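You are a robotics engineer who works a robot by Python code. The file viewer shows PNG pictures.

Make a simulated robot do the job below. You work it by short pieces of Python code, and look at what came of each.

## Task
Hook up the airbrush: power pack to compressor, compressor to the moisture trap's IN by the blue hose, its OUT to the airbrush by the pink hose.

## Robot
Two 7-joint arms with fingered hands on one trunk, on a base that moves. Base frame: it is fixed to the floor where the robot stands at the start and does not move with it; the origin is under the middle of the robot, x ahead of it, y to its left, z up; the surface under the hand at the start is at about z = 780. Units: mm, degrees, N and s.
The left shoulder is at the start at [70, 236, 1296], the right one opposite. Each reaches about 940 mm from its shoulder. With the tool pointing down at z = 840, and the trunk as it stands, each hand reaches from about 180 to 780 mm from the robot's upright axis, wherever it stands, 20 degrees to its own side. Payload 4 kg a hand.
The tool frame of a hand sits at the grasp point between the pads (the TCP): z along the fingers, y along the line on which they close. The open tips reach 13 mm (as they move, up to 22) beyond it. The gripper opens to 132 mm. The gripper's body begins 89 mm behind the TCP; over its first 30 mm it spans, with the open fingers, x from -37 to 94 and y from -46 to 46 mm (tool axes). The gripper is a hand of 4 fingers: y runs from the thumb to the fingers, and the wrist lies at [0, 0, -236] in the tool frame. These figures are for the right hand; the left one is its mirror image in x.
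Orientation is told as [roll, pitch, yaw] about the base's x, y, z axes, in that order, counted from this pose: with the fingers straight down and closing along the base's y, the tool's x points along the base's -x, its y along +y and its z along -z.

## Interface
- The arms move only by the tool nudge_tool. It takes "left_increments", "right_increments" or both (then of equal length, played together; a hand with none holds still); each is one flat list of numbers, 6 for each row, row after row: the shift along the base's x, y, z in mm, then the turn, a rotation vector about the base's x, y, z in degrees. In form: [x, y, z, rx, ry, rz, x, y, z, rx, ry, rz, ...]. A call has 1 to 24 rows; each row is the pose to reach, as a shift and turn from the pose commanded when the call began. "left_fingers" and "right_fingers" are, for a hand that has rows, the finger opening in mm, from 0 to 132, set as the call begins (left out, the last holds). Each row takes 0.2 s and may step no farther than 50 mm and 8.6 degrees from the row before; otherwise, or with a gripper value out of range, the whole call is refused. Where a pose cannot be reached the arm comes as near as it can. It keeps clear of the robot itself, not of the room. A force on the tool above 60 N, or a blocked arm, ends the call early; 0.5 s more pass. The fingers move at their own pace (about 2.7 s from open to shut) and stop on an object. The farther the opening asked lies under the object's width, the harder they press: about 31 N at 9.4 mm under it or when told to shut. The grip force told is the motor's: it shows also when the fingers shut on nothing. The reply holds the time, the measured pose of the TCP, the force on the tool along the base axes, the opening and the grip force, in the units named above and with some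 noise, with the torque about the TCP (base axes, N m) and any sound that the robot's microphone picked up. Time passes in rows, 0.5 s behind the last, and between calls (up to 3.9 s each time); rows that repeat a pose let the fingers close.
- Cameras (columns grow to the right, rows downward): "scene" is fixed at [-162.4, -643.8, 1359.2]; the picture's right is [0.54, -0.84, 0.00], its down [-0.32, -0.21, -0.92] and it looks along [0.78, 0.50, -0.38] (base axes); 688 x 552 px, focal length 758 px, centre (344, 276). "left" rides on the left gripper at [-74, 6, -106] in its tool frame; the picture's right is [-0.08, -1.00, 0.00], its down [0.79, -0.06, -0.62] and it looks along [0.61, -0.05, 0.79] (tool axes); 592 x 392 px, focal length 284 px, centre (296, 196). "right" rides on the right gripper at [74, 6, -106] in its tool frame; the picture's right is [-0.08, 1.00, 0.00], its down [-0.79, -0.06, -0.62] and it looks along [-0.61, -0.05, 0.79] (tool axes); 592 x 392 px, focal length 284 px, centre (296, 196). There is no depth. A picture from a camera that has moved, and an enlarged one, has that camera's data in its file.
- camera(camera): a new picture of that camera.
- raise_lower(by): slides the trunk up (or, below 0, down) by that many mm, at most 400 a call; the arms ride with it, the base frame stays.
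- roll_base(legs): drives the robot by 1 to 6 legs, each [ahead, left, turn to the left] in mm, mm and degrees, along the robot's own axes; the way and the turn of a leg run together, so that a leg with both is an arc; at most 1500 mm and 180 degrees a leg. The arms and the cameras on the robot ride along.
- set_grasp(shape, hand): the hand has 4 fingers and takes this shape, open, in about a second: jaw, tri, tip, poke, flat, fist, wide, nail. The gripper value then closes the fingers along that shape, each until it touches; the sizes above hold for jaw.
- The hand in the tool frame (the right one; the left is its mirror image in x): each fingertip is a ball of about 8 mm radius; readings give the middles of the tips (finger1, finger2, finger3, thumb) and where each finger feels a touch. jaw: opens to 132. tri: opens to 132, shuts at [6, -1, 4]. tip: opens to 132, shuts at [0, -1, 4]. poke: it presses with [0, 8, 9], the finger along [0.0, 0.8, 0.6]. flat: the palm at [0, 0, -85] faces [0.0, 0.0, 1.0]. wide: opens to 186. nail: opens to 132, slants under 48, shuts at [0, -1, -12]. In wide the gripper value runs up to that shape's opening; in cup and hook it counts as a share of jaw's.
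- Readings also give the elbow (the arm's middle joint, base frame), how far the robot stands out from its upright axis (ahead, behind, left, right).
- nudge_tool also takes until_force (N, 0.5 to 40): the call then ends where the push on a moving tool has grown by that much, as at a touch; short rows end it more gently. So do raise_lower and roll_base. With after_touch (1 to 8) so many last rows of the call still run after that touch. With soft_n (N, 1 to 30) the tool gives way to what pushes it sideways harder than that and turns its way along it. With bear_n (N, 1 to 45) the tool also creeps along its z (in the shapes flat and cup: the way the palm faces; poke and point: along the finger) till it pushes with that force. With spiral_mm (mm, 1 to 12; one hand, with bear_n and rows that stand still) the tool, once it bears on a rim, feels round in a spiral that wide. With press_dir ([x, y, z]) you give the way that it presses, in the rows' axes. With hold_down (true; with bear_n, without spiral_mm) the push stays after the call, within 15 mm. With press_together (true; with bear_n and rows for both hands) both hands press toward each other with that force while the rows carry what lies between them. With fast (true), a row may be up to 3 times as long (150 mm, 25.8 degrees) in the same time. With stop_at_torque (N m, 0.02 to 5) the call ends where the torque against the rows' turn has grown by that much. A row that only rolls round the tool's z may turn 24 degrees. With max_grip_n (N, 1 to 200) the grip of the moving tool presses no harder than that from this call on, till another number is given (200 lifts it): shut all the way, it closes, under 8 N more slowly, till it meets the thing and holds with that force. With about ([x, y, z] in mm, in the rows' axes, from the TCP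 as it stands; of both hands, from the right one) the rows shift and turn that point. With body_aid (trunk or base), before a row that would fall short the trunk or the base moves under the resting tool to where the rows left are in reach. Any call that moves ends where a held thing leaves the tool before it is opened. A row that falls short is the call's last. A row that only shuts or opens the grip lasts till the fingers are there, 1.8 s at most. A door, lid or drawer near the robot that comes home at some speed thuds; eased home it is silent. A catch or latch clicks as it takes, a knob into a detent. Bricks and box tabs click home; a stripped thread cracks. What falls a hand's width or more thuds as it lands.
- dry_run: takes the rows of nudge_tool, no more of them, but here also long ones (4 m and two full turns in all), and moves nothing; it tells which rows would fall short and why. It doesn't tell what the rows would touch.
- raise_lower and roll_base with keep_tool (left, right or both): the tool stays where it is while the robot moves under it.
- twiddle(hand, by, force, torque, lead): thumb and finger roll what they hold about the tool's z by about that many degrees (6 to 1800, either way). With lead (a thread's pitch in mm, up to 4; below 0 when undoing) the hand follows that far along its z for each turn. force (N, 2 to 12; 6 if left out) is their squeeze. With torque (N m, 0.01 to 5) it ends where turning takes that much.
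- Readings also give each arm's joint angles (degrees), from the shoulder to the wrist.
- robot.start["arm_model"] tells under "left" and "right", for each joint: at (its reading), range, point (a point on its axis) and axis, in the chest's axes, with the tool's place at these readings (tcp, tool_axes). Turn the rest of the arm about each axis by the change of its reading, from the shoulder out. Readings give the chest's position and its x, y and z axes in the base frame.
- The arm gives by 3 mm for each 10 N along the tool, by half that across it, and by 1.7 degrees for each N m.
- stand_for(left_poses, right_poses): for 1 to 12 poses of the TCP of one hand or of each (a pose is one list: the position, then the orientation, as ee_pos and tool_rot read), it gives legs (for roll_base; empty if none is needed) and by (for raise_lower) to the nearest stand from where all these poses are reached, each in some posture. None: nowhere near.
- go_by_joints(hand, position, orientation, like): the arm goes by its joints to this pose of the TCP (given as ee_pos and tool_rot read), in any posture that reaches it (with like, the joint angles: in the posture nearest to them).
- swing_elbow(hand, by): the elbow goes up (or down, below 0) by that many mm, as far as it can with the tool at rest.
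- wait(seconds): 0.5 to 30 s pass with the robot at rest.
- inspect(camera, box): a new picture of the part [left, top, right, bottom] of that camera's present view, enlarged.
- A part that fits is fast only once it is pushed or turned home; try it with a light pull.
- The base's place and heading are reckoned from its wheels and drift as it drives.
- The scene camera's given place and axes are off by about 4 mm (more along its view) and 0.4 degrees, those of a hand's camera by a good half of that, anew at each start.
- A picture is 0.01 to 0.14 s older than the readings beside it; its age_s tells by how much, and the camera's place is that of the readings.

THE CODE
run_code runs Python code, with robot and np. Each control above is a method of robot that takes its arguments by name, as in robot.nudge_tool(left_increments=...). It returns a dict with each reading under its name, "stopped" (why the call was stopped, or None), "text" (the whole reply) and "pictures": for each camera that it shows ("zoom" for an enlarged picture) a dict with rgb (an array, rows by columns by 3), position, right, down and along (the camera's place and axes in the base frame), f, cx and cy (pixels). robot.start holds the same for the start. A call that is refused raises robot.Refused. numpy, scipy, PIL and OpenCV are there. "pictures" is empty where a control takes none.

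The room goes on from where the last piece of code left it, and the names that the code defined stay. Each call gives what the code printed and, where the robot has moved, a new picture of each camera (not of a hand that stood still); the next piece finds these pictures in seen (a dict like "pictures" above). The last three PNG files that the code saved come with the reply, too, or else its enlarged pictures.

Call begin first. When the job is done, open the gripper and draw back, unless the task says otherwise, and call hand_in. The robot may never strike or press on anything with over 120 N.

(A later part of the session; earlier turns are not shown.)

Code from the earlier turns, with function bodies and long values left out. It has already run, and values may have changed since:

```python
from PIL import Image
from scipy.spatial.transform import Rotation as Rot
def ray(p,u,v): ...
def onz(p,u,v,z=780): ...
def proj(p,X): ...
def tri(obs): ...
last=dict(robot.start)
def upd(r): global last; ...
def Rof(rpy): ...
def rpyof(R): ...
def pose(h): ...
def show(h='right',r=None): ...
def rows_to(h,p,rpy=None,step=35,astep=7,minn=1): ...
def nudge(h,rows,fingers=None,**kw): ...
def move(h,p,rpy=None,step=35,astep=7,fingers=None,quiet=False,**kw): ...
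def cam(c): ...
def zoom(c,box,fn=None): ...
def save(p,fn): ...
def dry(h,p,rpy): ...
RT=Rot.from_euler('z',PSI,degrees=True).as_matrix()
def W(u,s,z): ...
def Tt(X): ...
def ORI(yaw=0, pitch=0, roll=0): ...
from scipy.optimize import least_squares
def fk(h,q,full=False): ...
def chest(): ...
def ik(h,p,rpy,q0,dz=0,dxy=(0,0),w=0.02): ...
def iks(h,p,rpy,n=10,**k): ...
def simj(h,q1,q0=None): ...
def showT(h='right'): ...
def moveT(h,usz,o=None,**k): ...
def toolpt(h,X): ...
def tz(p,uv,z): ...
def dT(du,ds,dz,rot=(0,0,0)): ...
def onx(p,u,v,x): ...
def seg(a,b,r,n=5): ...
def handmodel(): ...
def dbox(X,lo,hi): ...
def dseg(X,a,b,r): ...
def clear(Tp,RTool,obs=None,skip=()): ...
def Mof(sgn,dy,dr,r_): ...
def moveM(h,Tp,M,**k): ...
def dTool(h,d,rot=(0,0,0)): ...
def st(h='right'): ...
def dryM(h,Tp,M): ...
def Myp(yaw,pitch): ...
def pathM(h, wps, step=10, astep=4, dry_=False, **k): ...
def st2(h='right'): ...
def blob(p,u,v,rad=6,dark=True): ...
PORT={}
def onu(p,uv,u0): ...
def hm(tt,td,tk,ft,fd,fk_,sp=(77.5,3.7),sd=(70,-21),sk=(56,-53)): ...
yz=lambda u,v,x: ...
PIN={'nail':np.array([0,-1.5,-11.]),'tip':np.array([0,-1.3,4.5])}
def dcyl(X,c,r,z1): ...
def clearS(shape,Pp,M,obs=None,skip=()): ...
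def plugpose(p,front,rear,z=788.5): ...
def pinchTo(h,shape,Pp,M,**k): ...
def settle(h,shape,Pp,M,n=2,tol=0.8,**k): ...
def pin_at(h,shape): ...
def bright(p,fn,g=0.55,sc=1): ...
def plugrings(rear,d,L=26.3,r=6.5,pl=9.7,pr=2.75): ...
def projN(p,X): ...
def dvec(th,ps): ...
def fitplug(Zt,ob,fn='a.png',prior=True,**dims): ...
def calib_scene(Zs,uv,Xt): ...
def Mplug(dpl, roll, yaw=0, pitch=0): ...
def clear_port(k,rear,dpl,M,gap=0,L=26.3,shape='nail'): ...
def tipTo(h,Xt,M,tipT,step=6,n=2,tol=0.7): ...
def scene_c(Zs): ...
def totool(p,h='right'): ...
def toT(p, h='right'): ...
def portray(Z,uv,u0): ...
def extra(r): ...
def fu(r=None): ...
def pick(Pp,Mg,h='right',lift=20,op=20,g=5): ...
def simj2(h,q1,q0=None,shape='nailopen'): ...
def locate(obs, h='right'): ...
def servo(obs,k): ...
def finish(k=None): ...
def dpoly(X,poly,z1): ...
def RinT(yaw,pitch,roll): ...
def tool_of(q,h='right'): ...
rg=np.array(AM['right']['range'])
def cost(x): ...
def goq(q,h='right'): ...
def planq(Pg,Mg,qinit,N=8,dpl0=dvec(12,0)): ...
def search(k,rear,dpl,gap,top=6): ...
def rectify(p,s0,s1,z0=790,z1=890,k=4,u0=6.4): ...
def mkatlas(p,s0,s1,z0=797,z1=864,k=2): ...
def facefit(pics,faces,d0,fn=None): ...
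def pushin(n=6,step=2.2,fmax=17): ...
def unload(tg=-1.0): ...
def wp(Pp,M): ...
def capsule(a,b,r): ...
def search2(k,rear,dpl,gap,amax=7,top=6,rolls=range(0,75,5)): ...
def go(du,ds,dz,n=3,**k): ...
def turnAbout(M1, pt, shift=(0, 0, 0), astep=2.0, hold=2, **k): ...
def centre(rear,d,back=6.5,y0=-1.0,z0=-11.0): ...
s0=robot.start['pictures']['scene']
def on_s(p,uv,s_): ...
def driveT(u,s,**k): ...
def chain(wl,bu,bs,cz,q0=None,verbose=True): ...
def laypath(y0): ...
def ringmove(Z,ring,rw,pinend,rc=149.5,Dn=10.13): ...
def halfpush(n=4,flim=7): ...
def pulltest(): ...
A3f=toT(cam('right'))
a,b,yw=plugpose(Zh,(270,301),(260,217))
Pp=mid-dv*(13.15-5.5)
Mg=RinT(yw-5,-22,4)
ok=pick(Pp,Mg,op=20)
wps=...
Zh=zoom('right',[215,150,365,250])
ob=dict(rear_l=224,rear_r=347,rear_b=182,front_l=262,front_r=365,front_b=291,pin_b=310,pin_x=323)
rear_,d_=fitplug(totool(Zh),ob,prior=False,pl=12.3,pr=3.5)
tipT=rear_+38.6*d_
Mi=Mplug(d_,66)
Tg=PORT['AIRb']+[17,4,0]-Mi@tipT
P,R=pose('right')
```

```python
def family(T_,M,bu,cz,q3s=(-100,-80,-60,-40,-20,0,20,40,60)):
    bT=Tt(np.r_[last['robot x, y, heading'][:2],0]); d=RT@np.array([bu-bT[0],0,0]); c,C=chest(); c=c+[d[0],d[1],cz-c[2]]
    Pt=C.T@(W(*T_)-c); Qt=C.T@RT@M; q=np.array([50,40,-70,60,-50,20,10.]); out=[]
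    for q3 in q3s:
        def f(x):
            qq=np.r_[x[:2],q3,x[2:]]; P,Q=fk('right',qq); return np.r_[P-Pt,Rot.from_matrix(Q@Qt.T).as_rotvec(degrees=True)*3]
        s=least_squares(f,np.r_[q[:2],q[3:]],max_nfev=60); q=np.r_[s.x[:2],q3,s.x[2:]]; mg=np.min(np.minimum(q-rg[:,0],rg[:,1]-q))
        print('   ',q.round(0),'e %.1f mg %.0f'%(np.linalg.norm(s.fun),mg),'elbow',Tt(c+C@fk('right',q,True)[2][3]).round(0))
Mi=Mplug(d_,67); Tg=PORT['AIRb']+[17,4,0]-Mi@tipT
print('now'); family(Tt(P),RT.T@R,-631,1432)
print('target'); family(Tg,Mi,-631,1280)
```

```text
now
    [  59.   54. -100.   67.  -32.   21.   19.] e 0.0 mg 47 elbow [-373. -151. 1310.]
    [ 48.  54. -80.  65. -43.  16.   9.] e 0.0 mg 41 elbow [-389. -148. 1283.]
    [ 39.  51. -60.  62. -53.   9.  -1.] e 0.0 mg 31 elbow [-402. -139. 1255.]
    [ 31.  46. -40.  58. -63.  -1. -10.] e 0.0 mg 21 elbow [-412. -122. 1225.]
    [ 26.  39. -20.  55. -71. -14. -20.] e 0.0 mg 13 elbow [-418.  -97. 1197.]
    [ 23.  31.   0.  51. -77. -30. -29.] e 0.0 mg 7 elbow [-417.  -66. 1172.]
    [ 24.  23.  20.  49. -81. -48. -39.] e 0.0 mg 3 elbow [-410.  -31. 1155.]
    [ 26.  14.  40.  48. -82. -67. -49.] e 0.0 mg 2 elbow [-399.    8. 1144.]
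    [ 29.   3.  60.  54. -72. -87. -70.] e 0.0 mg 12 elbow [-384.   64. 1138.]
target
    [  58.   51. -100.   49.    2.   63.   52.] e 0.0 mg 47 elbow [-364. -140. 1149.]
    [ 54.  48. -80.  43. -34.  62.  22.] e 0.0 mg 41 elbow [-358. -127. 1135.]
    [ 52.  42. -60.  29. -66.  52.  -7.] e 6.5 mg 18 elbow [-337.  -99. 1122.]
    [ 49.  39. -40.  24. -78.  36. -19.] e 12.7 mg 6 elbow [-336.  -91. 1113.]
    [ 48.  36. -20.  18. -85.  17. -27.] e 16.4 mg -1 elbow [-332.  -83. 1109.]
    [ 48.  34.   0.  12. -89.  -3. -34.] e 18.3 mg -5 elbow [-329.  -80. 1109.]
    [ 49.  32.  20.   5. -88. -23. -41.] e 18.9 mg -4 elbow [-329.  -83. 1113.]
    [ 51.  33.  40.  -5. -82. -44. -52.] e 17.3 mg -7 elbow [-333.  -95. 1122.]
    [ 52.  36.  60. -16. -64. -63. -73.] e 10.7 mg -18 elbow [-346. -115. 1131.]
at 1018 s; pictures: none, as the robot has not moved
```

```python
r=upd(robot.swing_elbow(hand='right',by=140)); st2(); print(last['right_joint angles'],Tt(np.array(last['right_elbow'])),last['chest position']); print(r['text'].split('\n')[0])
```

```text
t 1020.5 T [-87.4  -4.4 849.1] w 7.2 g 4.9 tips [-0.4, 10.8, -10.7] [-0.1, -14.1, -12.6] touch [None, [-0.5, 5.3, -7.6], None, [0.9, -8.3, -10.0]] F [-1.  -0.4 -0.2] None
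    spare [22.6, 83.0, 1.0] [-23.5, 81.6, 1.8]
[28.0, 43.0, -30.5, 57.2, -66.7, -6.4, -14.4] [-419.6 -115.3 1210.8] [44.0, 74.2, 1431.4]
time: 1020.5
at 1021 s; pictures: scene
```

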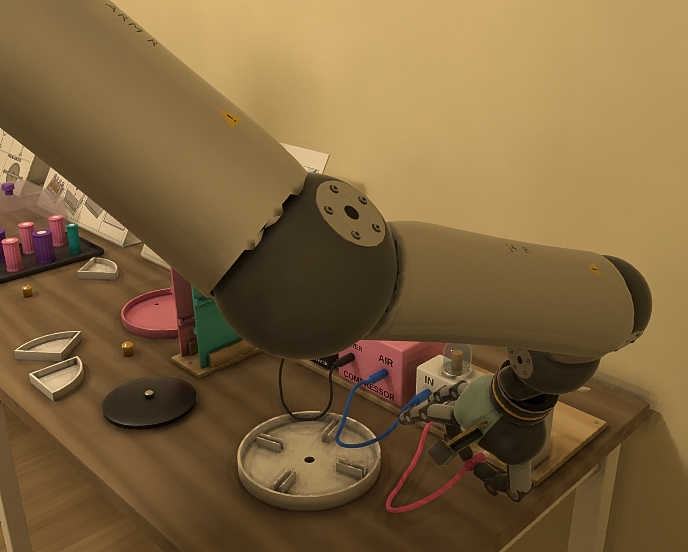

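```python
for uv in ((122,84),(88,2),(240,92)):
    o,d=ray(A3f,*uv); print('skirting foot',(o+d*(0-o[2])/d[2]).round(0))
r=upd(robot.swing_elbow(hand='right',by=70)); print(last['right_joint angles'])
driveT(-605,347,keep_tool='right')
r=upd(robot.raise_lower(by=1290-last['chest position'][2],keep_tool='right')); st2(); print(last['right_joint angles'],Tt(np.array(last['right_elbow'])),last['chest position'])
```

```text
skirting foot [ 302. -599.    0.]
skirting foot [  57. -621.    0.]
skirting foot [ 292. -179.    0.]
[47.6, 53.6, -78.9, 65.2, -43.2, 15.3, 8.5]
base [-603.4  348.5    0. ] [67.7, 70.0, -13.0] None
t 1026.5 T [-87.6  -5.  849.4] w 7.2 g 5.3 tips [-0.4, 10.8, -10.7] [-0.1, -14.1, -12.6] touch [None, [-0.3, 5.6, -7.9], None, [1.5, -7.3, -10.6]] F [-0.7  0.2  0.1] None
    spare [22.6, 83.0, 1.0] [-23.5, 81.6, 1.8]
[53.1, 70.2, -71.8, 92.3, -53.5, 10.7, 20.3] [-418.5 -206.6 1212.8] [69.3, 70.1, 1291.3]
at 1026 s; pictures: scene, left
```

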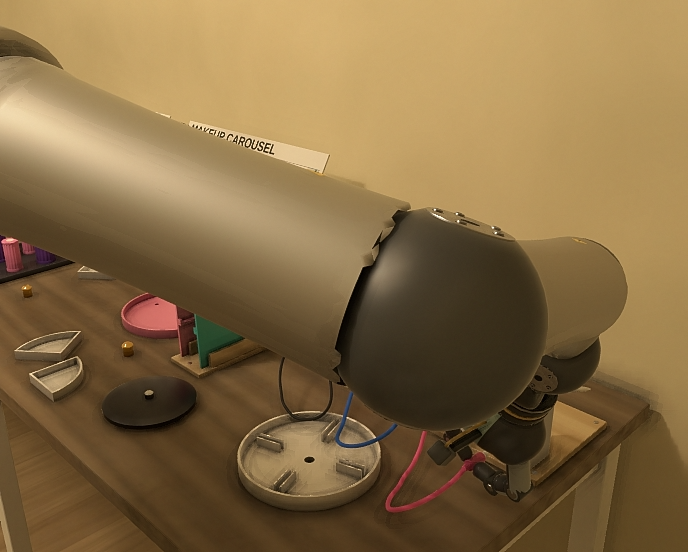

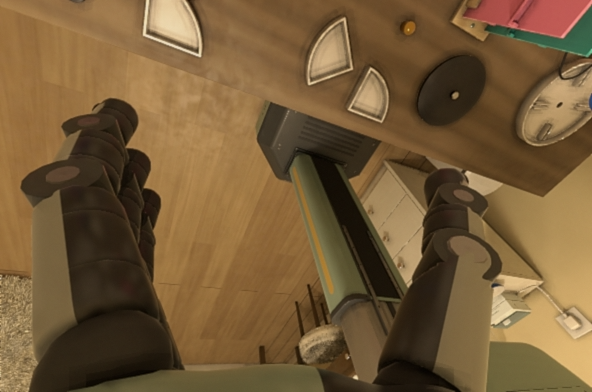

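```python
Mi=Mplug(d_,67,pitch=1)
X=np.array([-20,4,843.])
wps=[(X+[-25,-3,10]-Mplug(d_,55)@tipT,Mplug(d_,55)),(X+[-12,0,3]-Mi@tipT,Mi),(X-Mi@tipT,Mi)]
for T_,M in wps: print(clearS('nail',T_+M@PIN['nail'],M))
pathM('right',wps+[(X+[45,0,-7]-Mi@tipT,Mi)],dry_=True)
r=pathM('right',wps,step=5,astep=2.5,until_force=3); st2(); print(last['right_joint angles'],Tt(np.array(last['right_elbow'])),last['chest position'])
P,R=pose('right'); print(Tt(P+R@tipT))
Zh=zoom('right',[215,150,365,250]); Image.fromarray((255*(Zh['rgb']/255.)**0.55).astype(np.uint8)).save('a.png')
Zp=zoom('right',[262,205,338,256],'b.png')
```

```text
(34.7, 'table')
(15.3, 'table')
(12.3, 'table')
20 every row is in reach
end err [-0.7  3.4 -2. ] []
t 1031.4 T [-49.7  15.3 841.2] w 7.3 g 4.6 tips [-0.4, 10.8, -10.7] [-0.1, -14.1, -12.6] touch [None, [-0.2, 4.6, -8.1], None, [0.2, -7.2, -9.2]] F [-0.1 -0.5 -0.4] None
    spare [22.6, 83.0, 1.0] [-23.5, 81.6, 1.8]
[39.6, 61.0, -67.8, 65.6, -31.6, 52.7, 23.9] [-405.1 -175.7 1148.4] [69.4, 70.1, 1291.3]
[-20.7   7.5 841.1]
at 1031 s; pictures: scene, right, a.png, b.png
```

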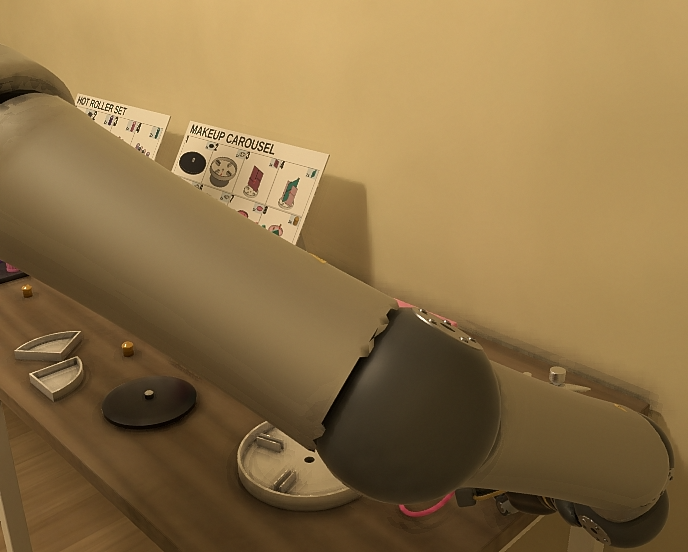

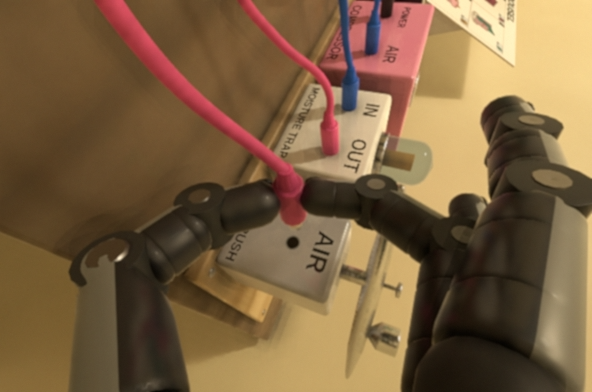

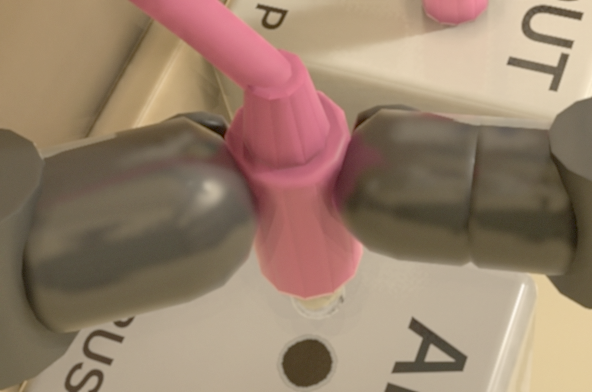

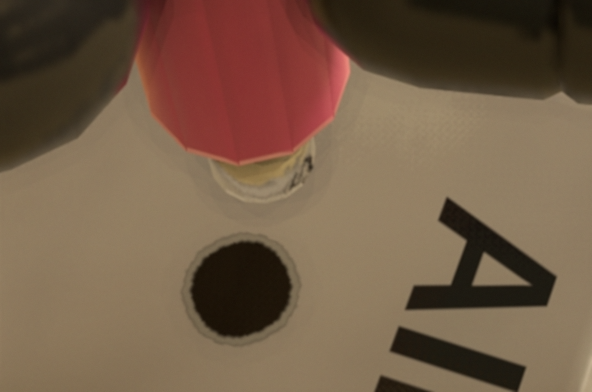

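```python
ob=dict(rear_l=225,rear_r=349,rear_b=187,front_l=259,front_r=363,front_b=298,pin_b=318,pin_x=319)
rear_,d_=fitplug(totool(Zh),ob,prior=False,pl=12.3,pr=3.5); tipT=rear_+38.6*d_
P,R=pose('right'); print('tip',Tt(P+R@tipT),'dir',np.degrees(np.arcsin((RT.T@R@d_)[1:])))
m=ringmove(Zp,(241,289),120,(264,152),rc=151.5,Dn=9.9)
for u0 in (7.8,10,12.5): print(portray(Zp,(241,289),u0))
```

```text
rear [  6.4  -2.9 -11.1] theta 19.4 psi 0.8 axis at x=0 [ 0.  -2.8 -8.8] res [ 0.4 -0.5 -0.8  0.3  0.   2.9 -2.1 -0.3]
tip [-21.    6.1 841.1] dir [-0.9 -1.7]
ring [  9.9   7.6 834.1] pin [-20.    7.2 840.3] move [29.8  0.5 -6.2]
[  7.8   6.9 834.7]
[ 10.    7.7 834.1]
[ 12.5   8.6 833.4]
at 1031 s; pictures: a.png
```

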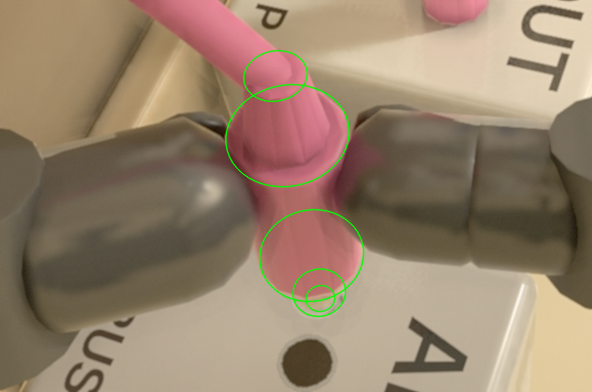

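```python
go(6,0.5,-5.5,n=4,until_force=2.0); go(12,0,0,n=6,until_force=2.0); st2()
P,R=pose('right'); print(Tt(P+R@tipT),clearS('nail',pin_at('right','nail')-[3,4,-2.5],RT.T@R))
Zp=zoom('right',[262,205,338,256],'b.png'); Zw=zoom('right',[330,160,500,330],'a.png')
```

```text
moved [ 4.9 -1.  -5.3] F [-0.1  0.3 -0.4] None
moved [13.6  0.9  2.7] F [ 0.5  0.2 -0.5] None
t 1034.7 T [-31.2  15.2 838.6] w 7.3 g 4.9 tips [-0.4, 10.8, -10.7] [-0.1, -14.1, -12.6] touch [None, [0.0, 5.4, -7.9], None, [0.8, -7.0, -8.8]] F [ 0.5  0.2 -0.5] None
    spare [22.6, 83.0, 1.0] [-23.5, 81.6, 1.8]
[ -2.5   6.1 838.5] (10.2, 'table')
at 1035 s; pictures: scene, right, b.png, a.png
```

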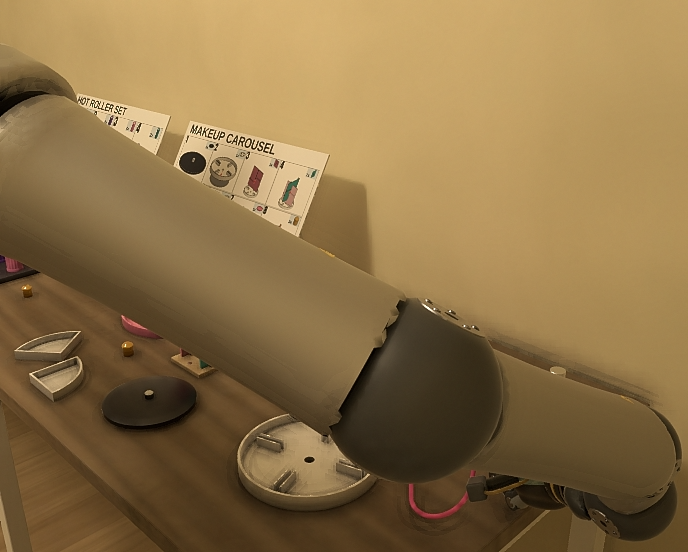

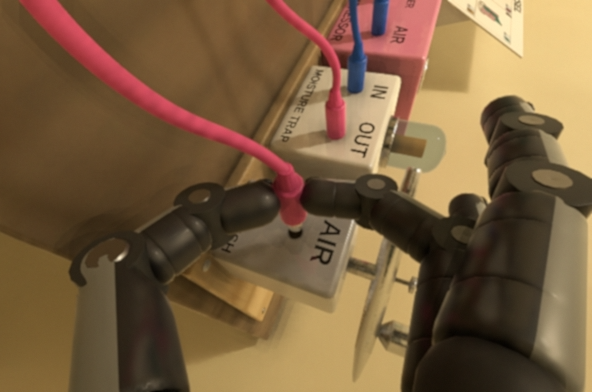

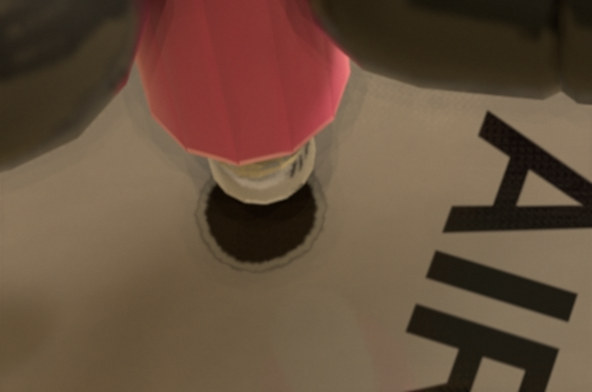

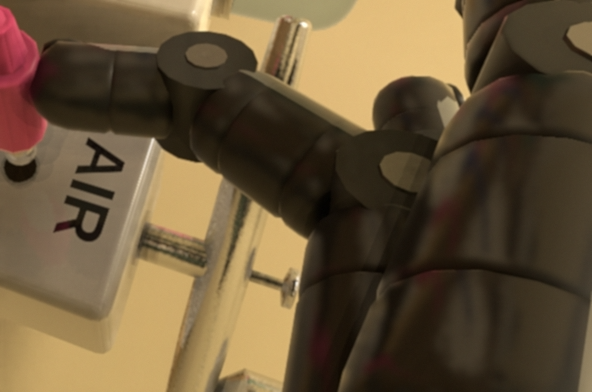

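```python
m=ringmove(Zp,(260,210),132,(264,153),rc=151.5,Dn=9.9)
pe=Tt(P+R@tipT)
for u0 in (7.8,10,12.5): print(portray(Zp,(260,210),u0))
go(7,m[1]*0.8,m[2]*0.8,n=4,until_force=2.0); st2()
P,R=pose('right'); print(Tt(P+R@tipT),clearS('nail',pin_at('right','nail')-[3,4,-2.5],RT.T@R))
Zp=zoom('right',[262,205,338,256]); Image.fromarray(np.clip((Zp['rgb'].astype(float)-70)*2.0+90,0,255).astype(np.uint8)).save('a.png')
```

```text
ring [ 11.3   7.9 835.5] pin [ -1.4   7.1 837.8] move [12.7  0.9 -2.3]
[  7.8   6.6 836.5]
[ 10.    7.4 835.8]
[ 12.5   8.4 835.1]
moved [ 6.4  0.3 -2.8] F [-0.3 -0.  -0.2] None
t 1036.1 T [-24.8  15.5 835.8] w 7.3 g 5.2 tips [-0.4, 10.8, -10.7] [-0.1, -14.1, -12.6] touch [None, [0.2, 5.4, -8.3], None, [-0.2, -7.3, -9.7]] F [-0.3 -0.  -0.2] None
    spare [22.6, 83.0, 1.0] [-23.5, 81.6, 1.8]
[  3.9   6.4 835.6] (6.7, 'brush')
at 1036 s; pictures: scene, right, a.png
```

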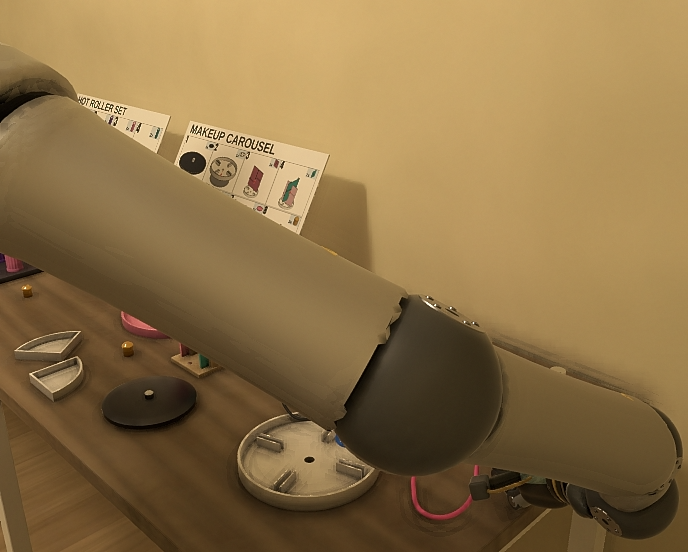

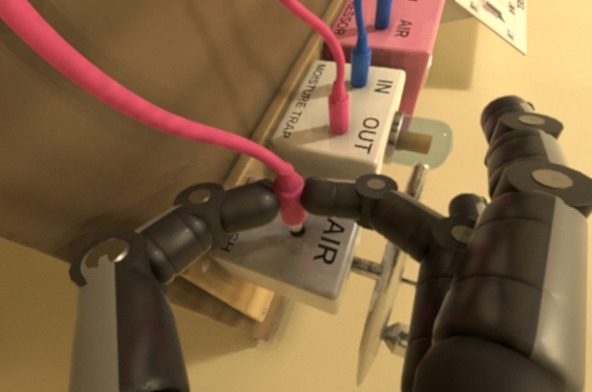

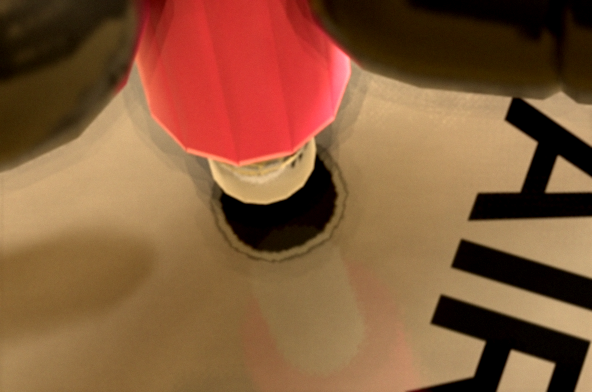

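```python
go(5,0.7,0.0,n=4,until_force=2.0); st2()
P,R=pose('right'); print(Tt(P+R@tipT),clearS('nail',pin_at('right','nail')-[3,4,-2.5],RT.T@R))
Zp=zoom('right',[262,205,338,256]); Image.fromarray(np.clip((Zp['rgb'].astype(float)-70)*2.0+90,0,255).astype(np.uint8)).save('a.png')
```

```text
moved [ 3.4 -0.1 -1.2] F [ 0.5  0.3 -0.1] None
t 1037.5 T [-21.4  15.4 834.6] w 7.3 g 5.2 tips [-0.4, 10.8, -10.7] [-0.1, -14.1, -12.6] touch [None, [0.4, 5.1, -7.6], None, [0.0, -7.4, -8.9]] F [ 0.5  0.3 -0.1] None
    spare [22.6, 83.0, 1.0] [-23.5, 81.6, 1.8]
[  7.3   6.3 834.4] (4.6, 'brush')
at 1038 s; pictures: scene, right, a.png
```

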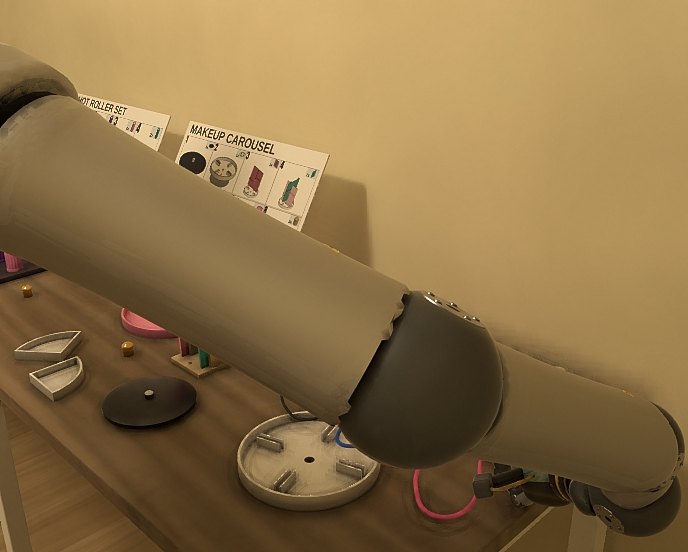

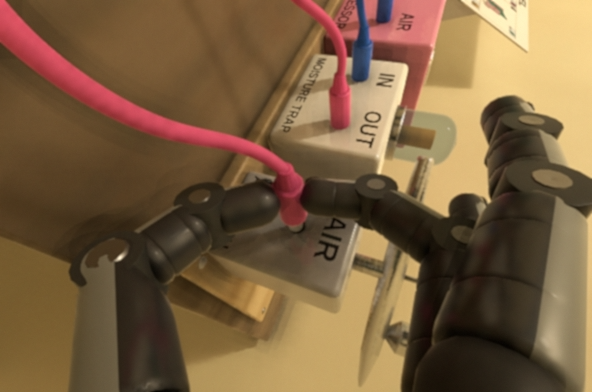

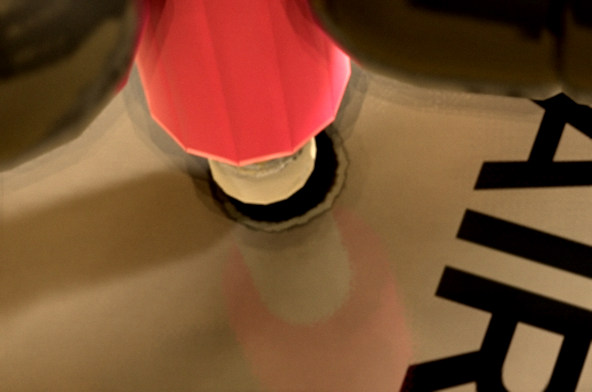

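```python
go(1.5,0.9,0.0,n=2,until_force=2.0)
Zp0=zoom('right',[262,205,338,256]); Image.fromarray(np.clip((Zp0['rgb'].astype(float)-70)*2.0+90,0,255).astype(np.uint8)).save('b.png')
go(3.5,0,0.0,n=4,until_force=2.0); st2()
P,R=pose('right'); print(Tt(P+R@tipT),clearS('nail',pin_at('right','nail')-[3,4,-2.5],RT.T@R))
Zp=zoom('right',[262,205,338,256]); Image.fromarray(np.clip((Zp['rgb'].astype(float)-70)*2.0+90,0,255).astype(np.uint8)).save('a.png')
```

```text
moved [3.7 0.8 1.3] F [ 0.1 -0.1  0. ] None
moved [ 1.6  1.7 -1.9] F [-0.2  0.1 -0. ] None
t 1039.9 T [-16.1  17.9 834. ] w 7.3 g 5.0 tips [-0.4, 10.8, -10.7] [-0.1, -14.1, -12.6] touch [None, [0.2, 4.9, -7.3], None, [0.4, -7.1, -9.1]] F [-0.2  0.1 -0. ] None
    spare [22.6, 83.0, 1.0] [-23.5, 81.6, 1.8]
[ 12.6   8.8 833.8] (3.1, 'brush')
at 1040 s; pictures: scene, right, b.png, a.png
```

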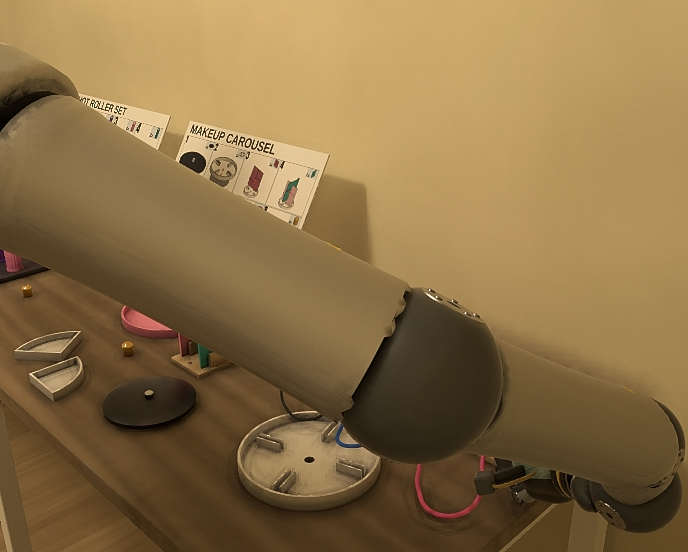

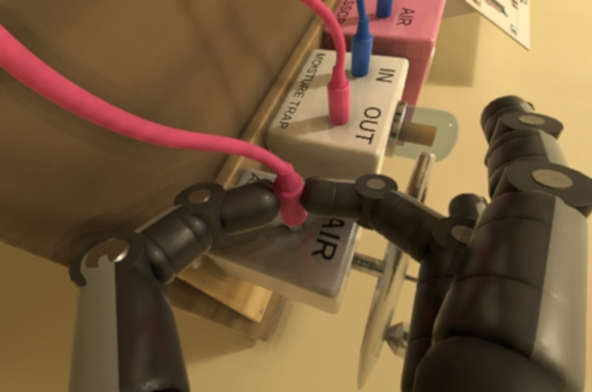

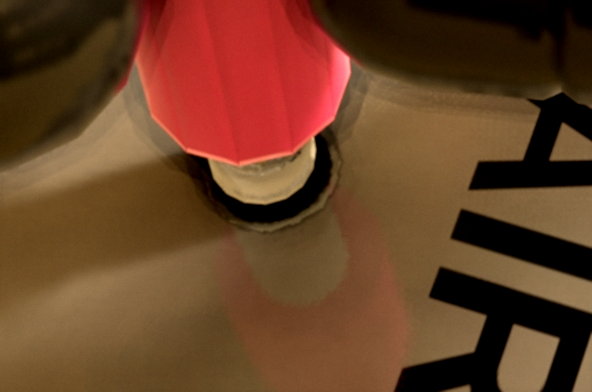

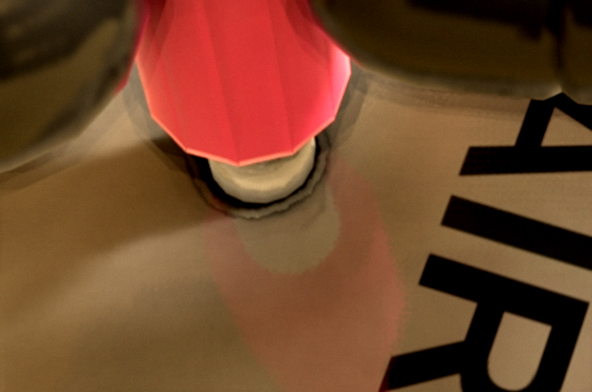

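```python
go(2.2,0,0.0,n=3,until_force=2.0); st2()
r=nudge('right',[[0]*6]*5,fingers=0,max_grip_n=16); st2()
Zp0=zoom('right',[262,205,338,256]); Image.fromarray(np.clip((Zp0['rgb'].astype(float)-70)*2.0+90,0,255).astype(np.uint8)).save('b.png')
halfpush(3,flim=6)
P,R=pose('right'); print(Tt(P+R@tipT),clearS('nail',pin_at('right','nail')-[3,4,-2.5],RT.T@R))
Zp=zoom('right',[262,205,338,256]); Image.fromarray(np.clip((Zp['rgb'].astype(float)-70)*2.0+90,0,255).astype(np.uint8)).save('a.png')
```

```text
moved [ 2.6 -2.3  0.7] F [-0.1 -0.1 -0.1] stopped in row 4 (right hand): the force on the tool changed by as much as was asked; the commanded pose now lies on the row's line, as far along as the tool got
t 1041.3 T [-13.4  15.6 834.7] w 7.3 g 6.5 tips [-0.4, 10.8, -10.7] [-0.1, -14.1, -12.6] touch [None, [-0.8, 4.3, -6.6], None, [-2.5, -6.8, -6.7]] F [-0.1 -0.1 -0.1] stopped in row 4 (right hand): the force on the tool changed by as much as was asked; the commanded pose now lies on the row's line, as far along as the tool got
    spare [22.6, 79.4, 2.6] [-22.9, 78.4, 2.7]
t 1042.4 T [-13.6  15.6 834.7] w 6.3 g 7.0 tips [0.7, 10.8, -10.2] [-0.1, -14.1, -12.6] touch [None, [-2.3, 4.9, -6.1], None, [-2.0, -7.2, -6.4]] F [-0.  -0.  -0.1] None
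    spare [23.6, 76.6, 3.2] [-22.9, 76.9, 2.9]
moved [ 0.4 -0.2 -0.2] F [-3.   0.2 -0.5] None
    [None, [-3.4, 4.9, -4.9], None, [-3.2, -7.2, -6.1]] 15.8 6.2 [0.01, 0.0, 0.02]
moved [1.4 0.6 0.7] F [-3.2  0.  -0.8] None
    [None, [-3.3, 4.8, -5.3], None, [-2.7, -8.1, -5.7]] 16.3 6.5 [0.03, 0.05, 0.02]
moved [ 1.9  1.8 -2. ] F [-2.7  0.2  0.2] None
    [None, [-3.2, 5.5, -5.0], None, [-2.8, -7.3, -6.2]] 15.8 6.5 [0.01, 0.04, 0.03]
[ 18.7   8.6 833.1] (2.9, 'brush')
at 1046 s; pictures: scene, right, b.png, a.png
```

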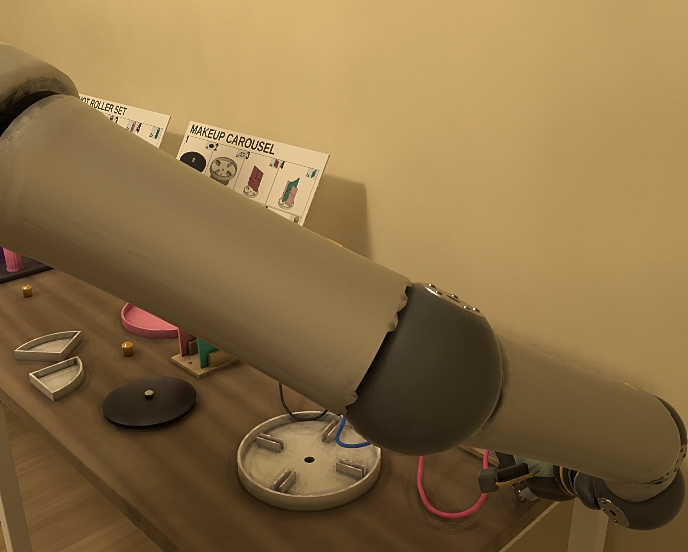

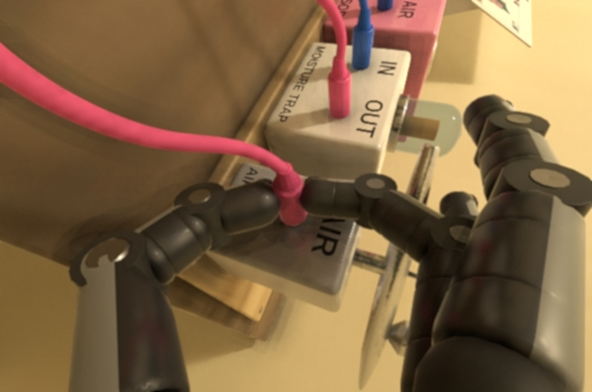

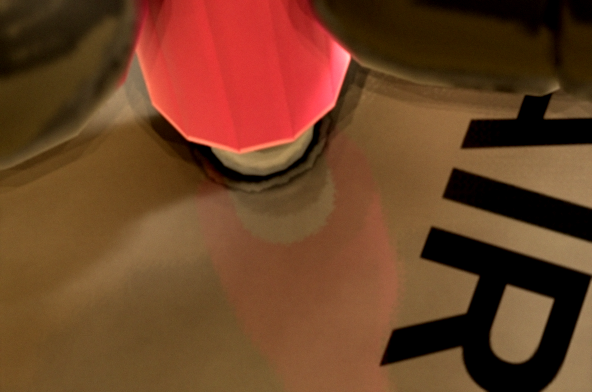

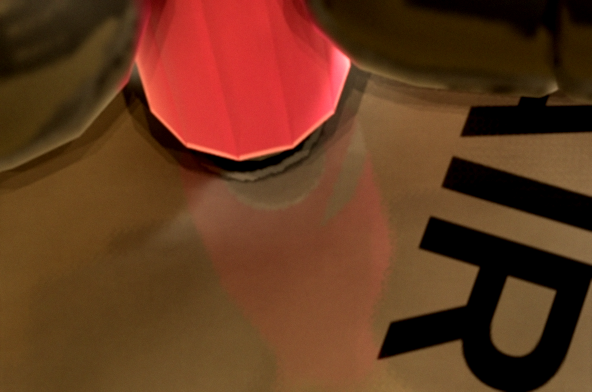

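```python
r=nudge('right',[[0]*6]*4,fingers=0,max_grip_n=23); st2()
u0=Tt(pose('right')[0])[0]
for i in range(7):
    sn=pushin(n=1,step=2.0,fmax=18); t_=last.get('right_touch'); tq=np.linalg.norm(last['right_ft_torque'])
    if sn or not t_ or t_[0] or t_[2] or Tt(pose('right')[0])[0]-u0>8.5 or fu()[0]<-17 or tq>0.25: break
print(sn,Tt(pose('right')[0])[0]-u0)
Zp=zoom('right',[262,205,338,256],'a.png'); P,R=pose('right'); print(Tt(P+R@tipT),clearS('nail',pin_at('right','nail')-[3,4,-2.5],RT.T@R))
```

```text
t 1046.7 T [-10.   17.7 833. ] w 4.8 g 22.8 tips [0.0, 11.2, -10.3] [-0.4, -13.5, -11.7] touch [None, [-3.1, 4.9, -4.2], None, [-3.7, -6.4, -5.3]] F [-2.9  0.1 -0.2] None
    spare [23.0, 77.5, 3.1] [-23.4, 78.3, 2.7]
T [ -9.1  17.4 833.3] F [-6.   0.1  0.5] tq [-0.0, -0.04, -0.01] g 22.6 [None, [-2.8, 4.7, -4.0], None, [-2.8, -7.0, -6.2]]
T [ -8.3  16.6 833. ] F [-6.7  1.   0.7] tq [0.03, -0.05, 0.02] g 22.8 [None, [-3.6, 6.0, -4.1], None, [-2.5, -7.6, -6.0]]
T [ -6.7  17.1 833.9] F [-9.8  1.3  0.2] tq [-0.04, -0.02, -0.02] g 23.5 [None, [-3.7, 4.9, -4.4], None, [-3.5, -6.6, -6.3]]
T [ -4.6  17.8 834. ] F [-9.8  0.5 -2.1] tq [0.01, 0.0, 0.0] g 23.2 [None, [-2.9, 6.2, -5.5], None, [-3.2, -6.7, -5.7]]
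   >> ['heard: snap']
T [ -2.6  17.6 833.3] F [-12.4   0.4   0.8] tq [-0.01, -0.04, -0.05] g 23.1 [None, [-2.8, 5.1, -4.8], None, [-2.6, -7.1, -5.7]]
True 7.375576753973897
[ 26.1   8.6 833.1] (4.0, 'board')
at 1052 s; pictures: scene, right, a.png
```

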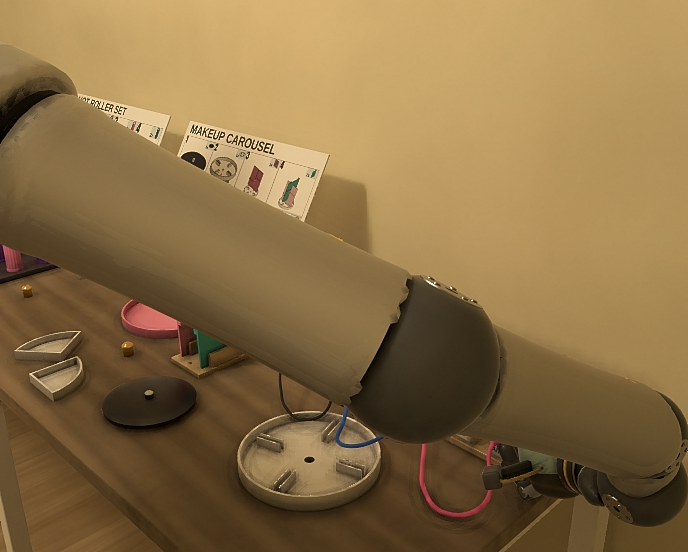

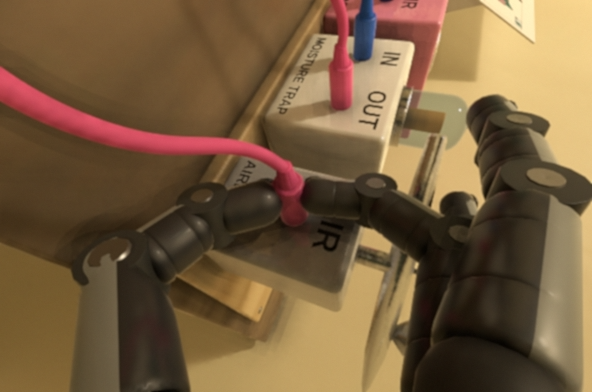

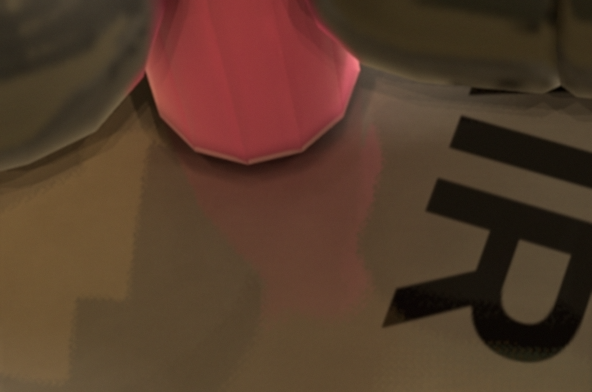

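```python
pulltest()
nudge('right',[[0]*6]*4,fingers=19,max_grip_n=200); st2()
P,R=pose('right'); M0=RT.T@R; p0=pin_at('right','nail'); up_=-M0[:,2].copy(); up_[0]=0; up_/=np.linalg.norm(up_)
wps=[wp(p0+[-12,0,0]+2*up_,M0),wp(p0+[-24,0,0]+12*up_,M0),wp(p0+[-40,0,0]+35*up_,M0),wp(p0+[-55,0,15]+65*up_,M0)]
for T_,M in wps: print(clearS('nailopen',T_+M@PIN['nail']-[3,4,-2.5],M))
r=pathM('right',wps,step=4,astep=3,until_force=3); st()
Zh=zoom('right',[200,60,440,220],'a.png')
```

```text
u -2.6 F [-7.9 -0.6  0.9]
  u -2.7 F [-1.3 -0.3 -2.5]
  u -2.8 F [ 4.2 -0.3 -2. ]
t 1056.9 T [ -3.4  17.  833.8] w 19.8 g 0.1 tips [0.5, 17.5, -10.9] [-0.3, -20.0, -12.8] touch None F [ 0.6 -0.3 -0.2] None
    spare [22.9, 101.6, -10.6] [-23.0, 102.5, -11.8]
(5.4, 'table')
(12.7, 'table')
(24.5, 'table')
(58.4, 'table')
end err [-1.4 -0.8 -0.3] []
t 1063.2 T [-59.8 -43.2 874.9] w 19.8 g 0.0 tips [0.5, 17.5, -10.9] [-0.3, -20.0, -12.8] touch None F [ 0.7 -0.5 -0.2] None
at 1063 s; pictures: scene, right, a.png
```

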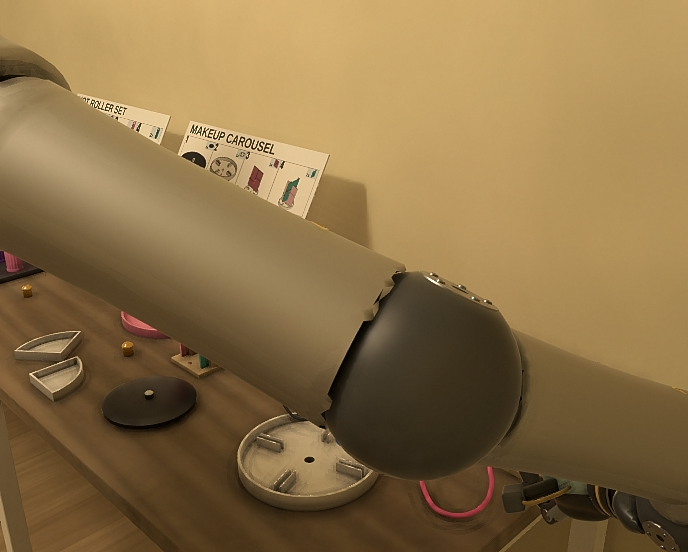

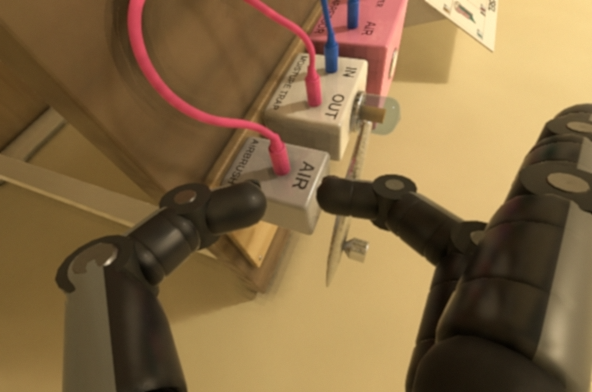

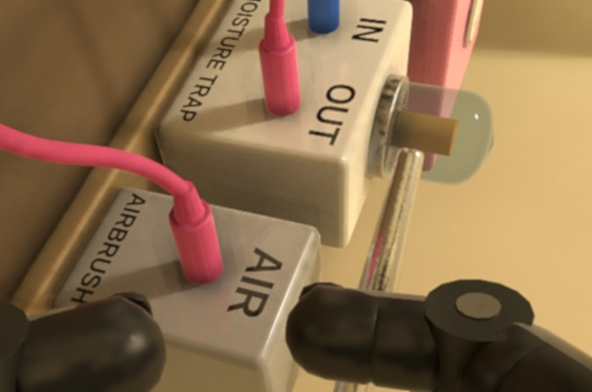

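```python
r=pathM('right',[wp((-100,-30,960),RinT(0,-22,45))],step=12,astep=4,until_force=4)
r=upd(robot.raise_lower(by=1420-last['chest position'][2])); st()
wps=[wp((-40,120,1040),RinT(0,-5,10)),wp((0,170,1010),RinT(0,8,0))]
for T_,M in wps: print(clearS('nailopen',T_+M@PIN['nail'],M))
pathM('right',wps,dry_=True)
r=pathM('right',wps,step=15,astep=4,until_force=4); st(); upd(robot.wait(seconds=0.5))
Z1=zoom('right',[60,20,330,200],'a.png'); Z2=zoom('right',[290,20,560,200],'b.png')
```

```text
end err [-0.6 -0.4  3.5] []
t 1069.3 T [ -95.3  -22.1 1083.6] w 19.8 g 0.0 tips [0.5, 17.5, -10.9] [-0.3, -20.0, -12.8] touch None F [0.3 0.4 0.4] None
(134.6, 'bowl')
(100.4, 'bowl')
25 every row is in reach
end err [-0.7  0.7  1.3] []
t 1079.8 T [  -2.2  172.2 1000.4] w 19.8 g 0.0 tips [0.5, 17.5, -10.9] [-0.3, -20.0, -12.8] touch None F [ 0.2 -0.5 -0.2] None
at 1080 s; pictures: scene, right, left, a.png, b.png
```

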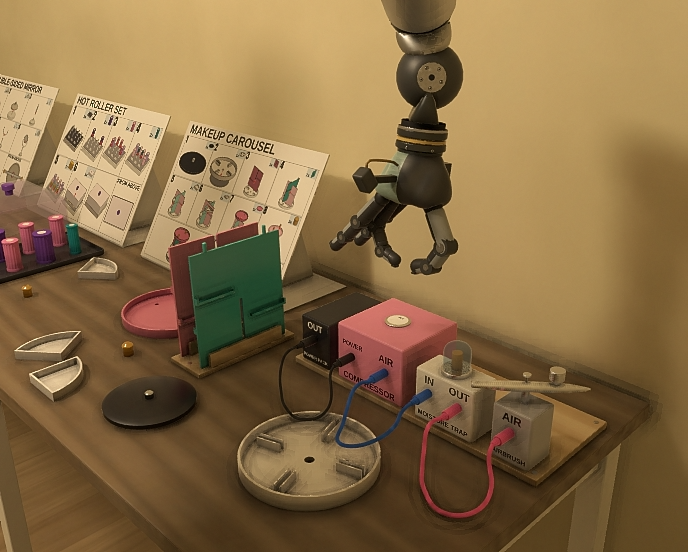

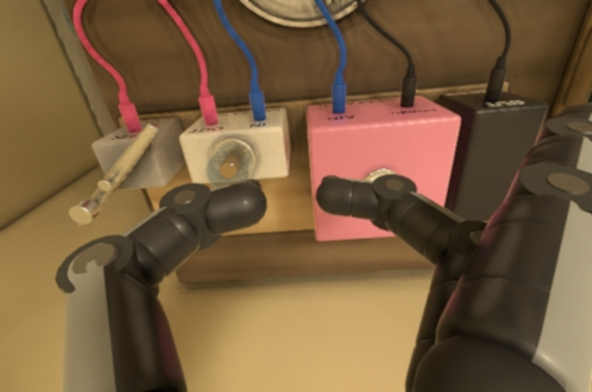

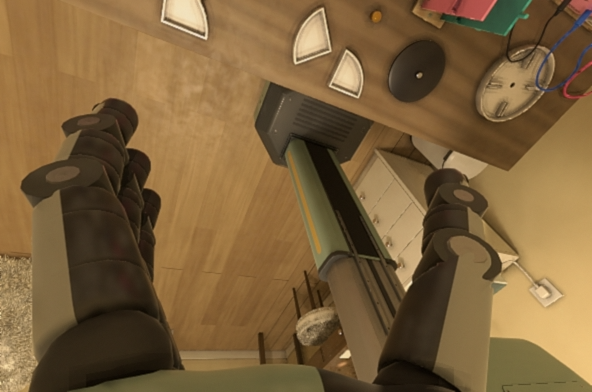

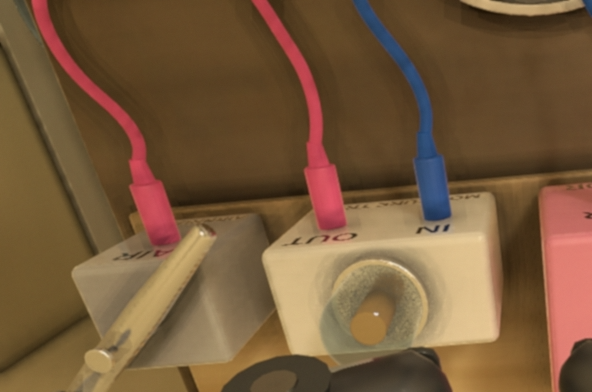

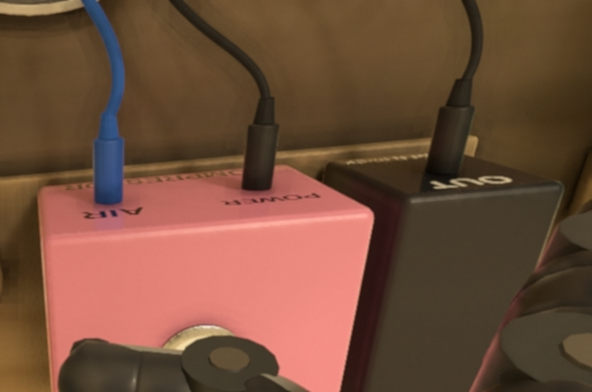

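```python
r=pathM('right',[wp((-90,110,1120),RinT(0,-10,5))],step=20,astep=5,until_force=5)
r=nudge('right',[[0]*6]*12,fingers=132,max_grip_n=200); st()
driveT(-800,360); st(); upd(robot.wait(seconds=2)); extra(last)
s1=cam('scene'); Image.fromarray(np.hstack([s0['rgb'],s1['rgb']])).save('a.png')
Zs=zoom('scene',[270,280,610,552],'b.png')
print(last['left_gripper_width'],last['right_gripper_width'],Tt(pose('left')[0]))
```

```text
end err [1.3 1.  1.4] []
t 1091.1 T [ -86.7  113.  1110.8] w 131.6 g 0.0 tips [0.2, 74.3, 4.7] [0.7, -76.2, 4.7] touch None F [-0.1  0.   0. ] None
base [-796.1  360.4    0. ] [-118.1, 122.7, -13.4] None
t 1092.9 T [-276.8  120.8 1108.8] w 131.6 g 0.0 tips [0.2, 74.3, 4.7] [0.7, -76.2, 4.7] touch None F [0.3 0.5 0.5] None
132.1 131.6 [-459.1  832.8 1283.6]
at 1095 s; pictures: scene, right, left, a.png, b.png
```

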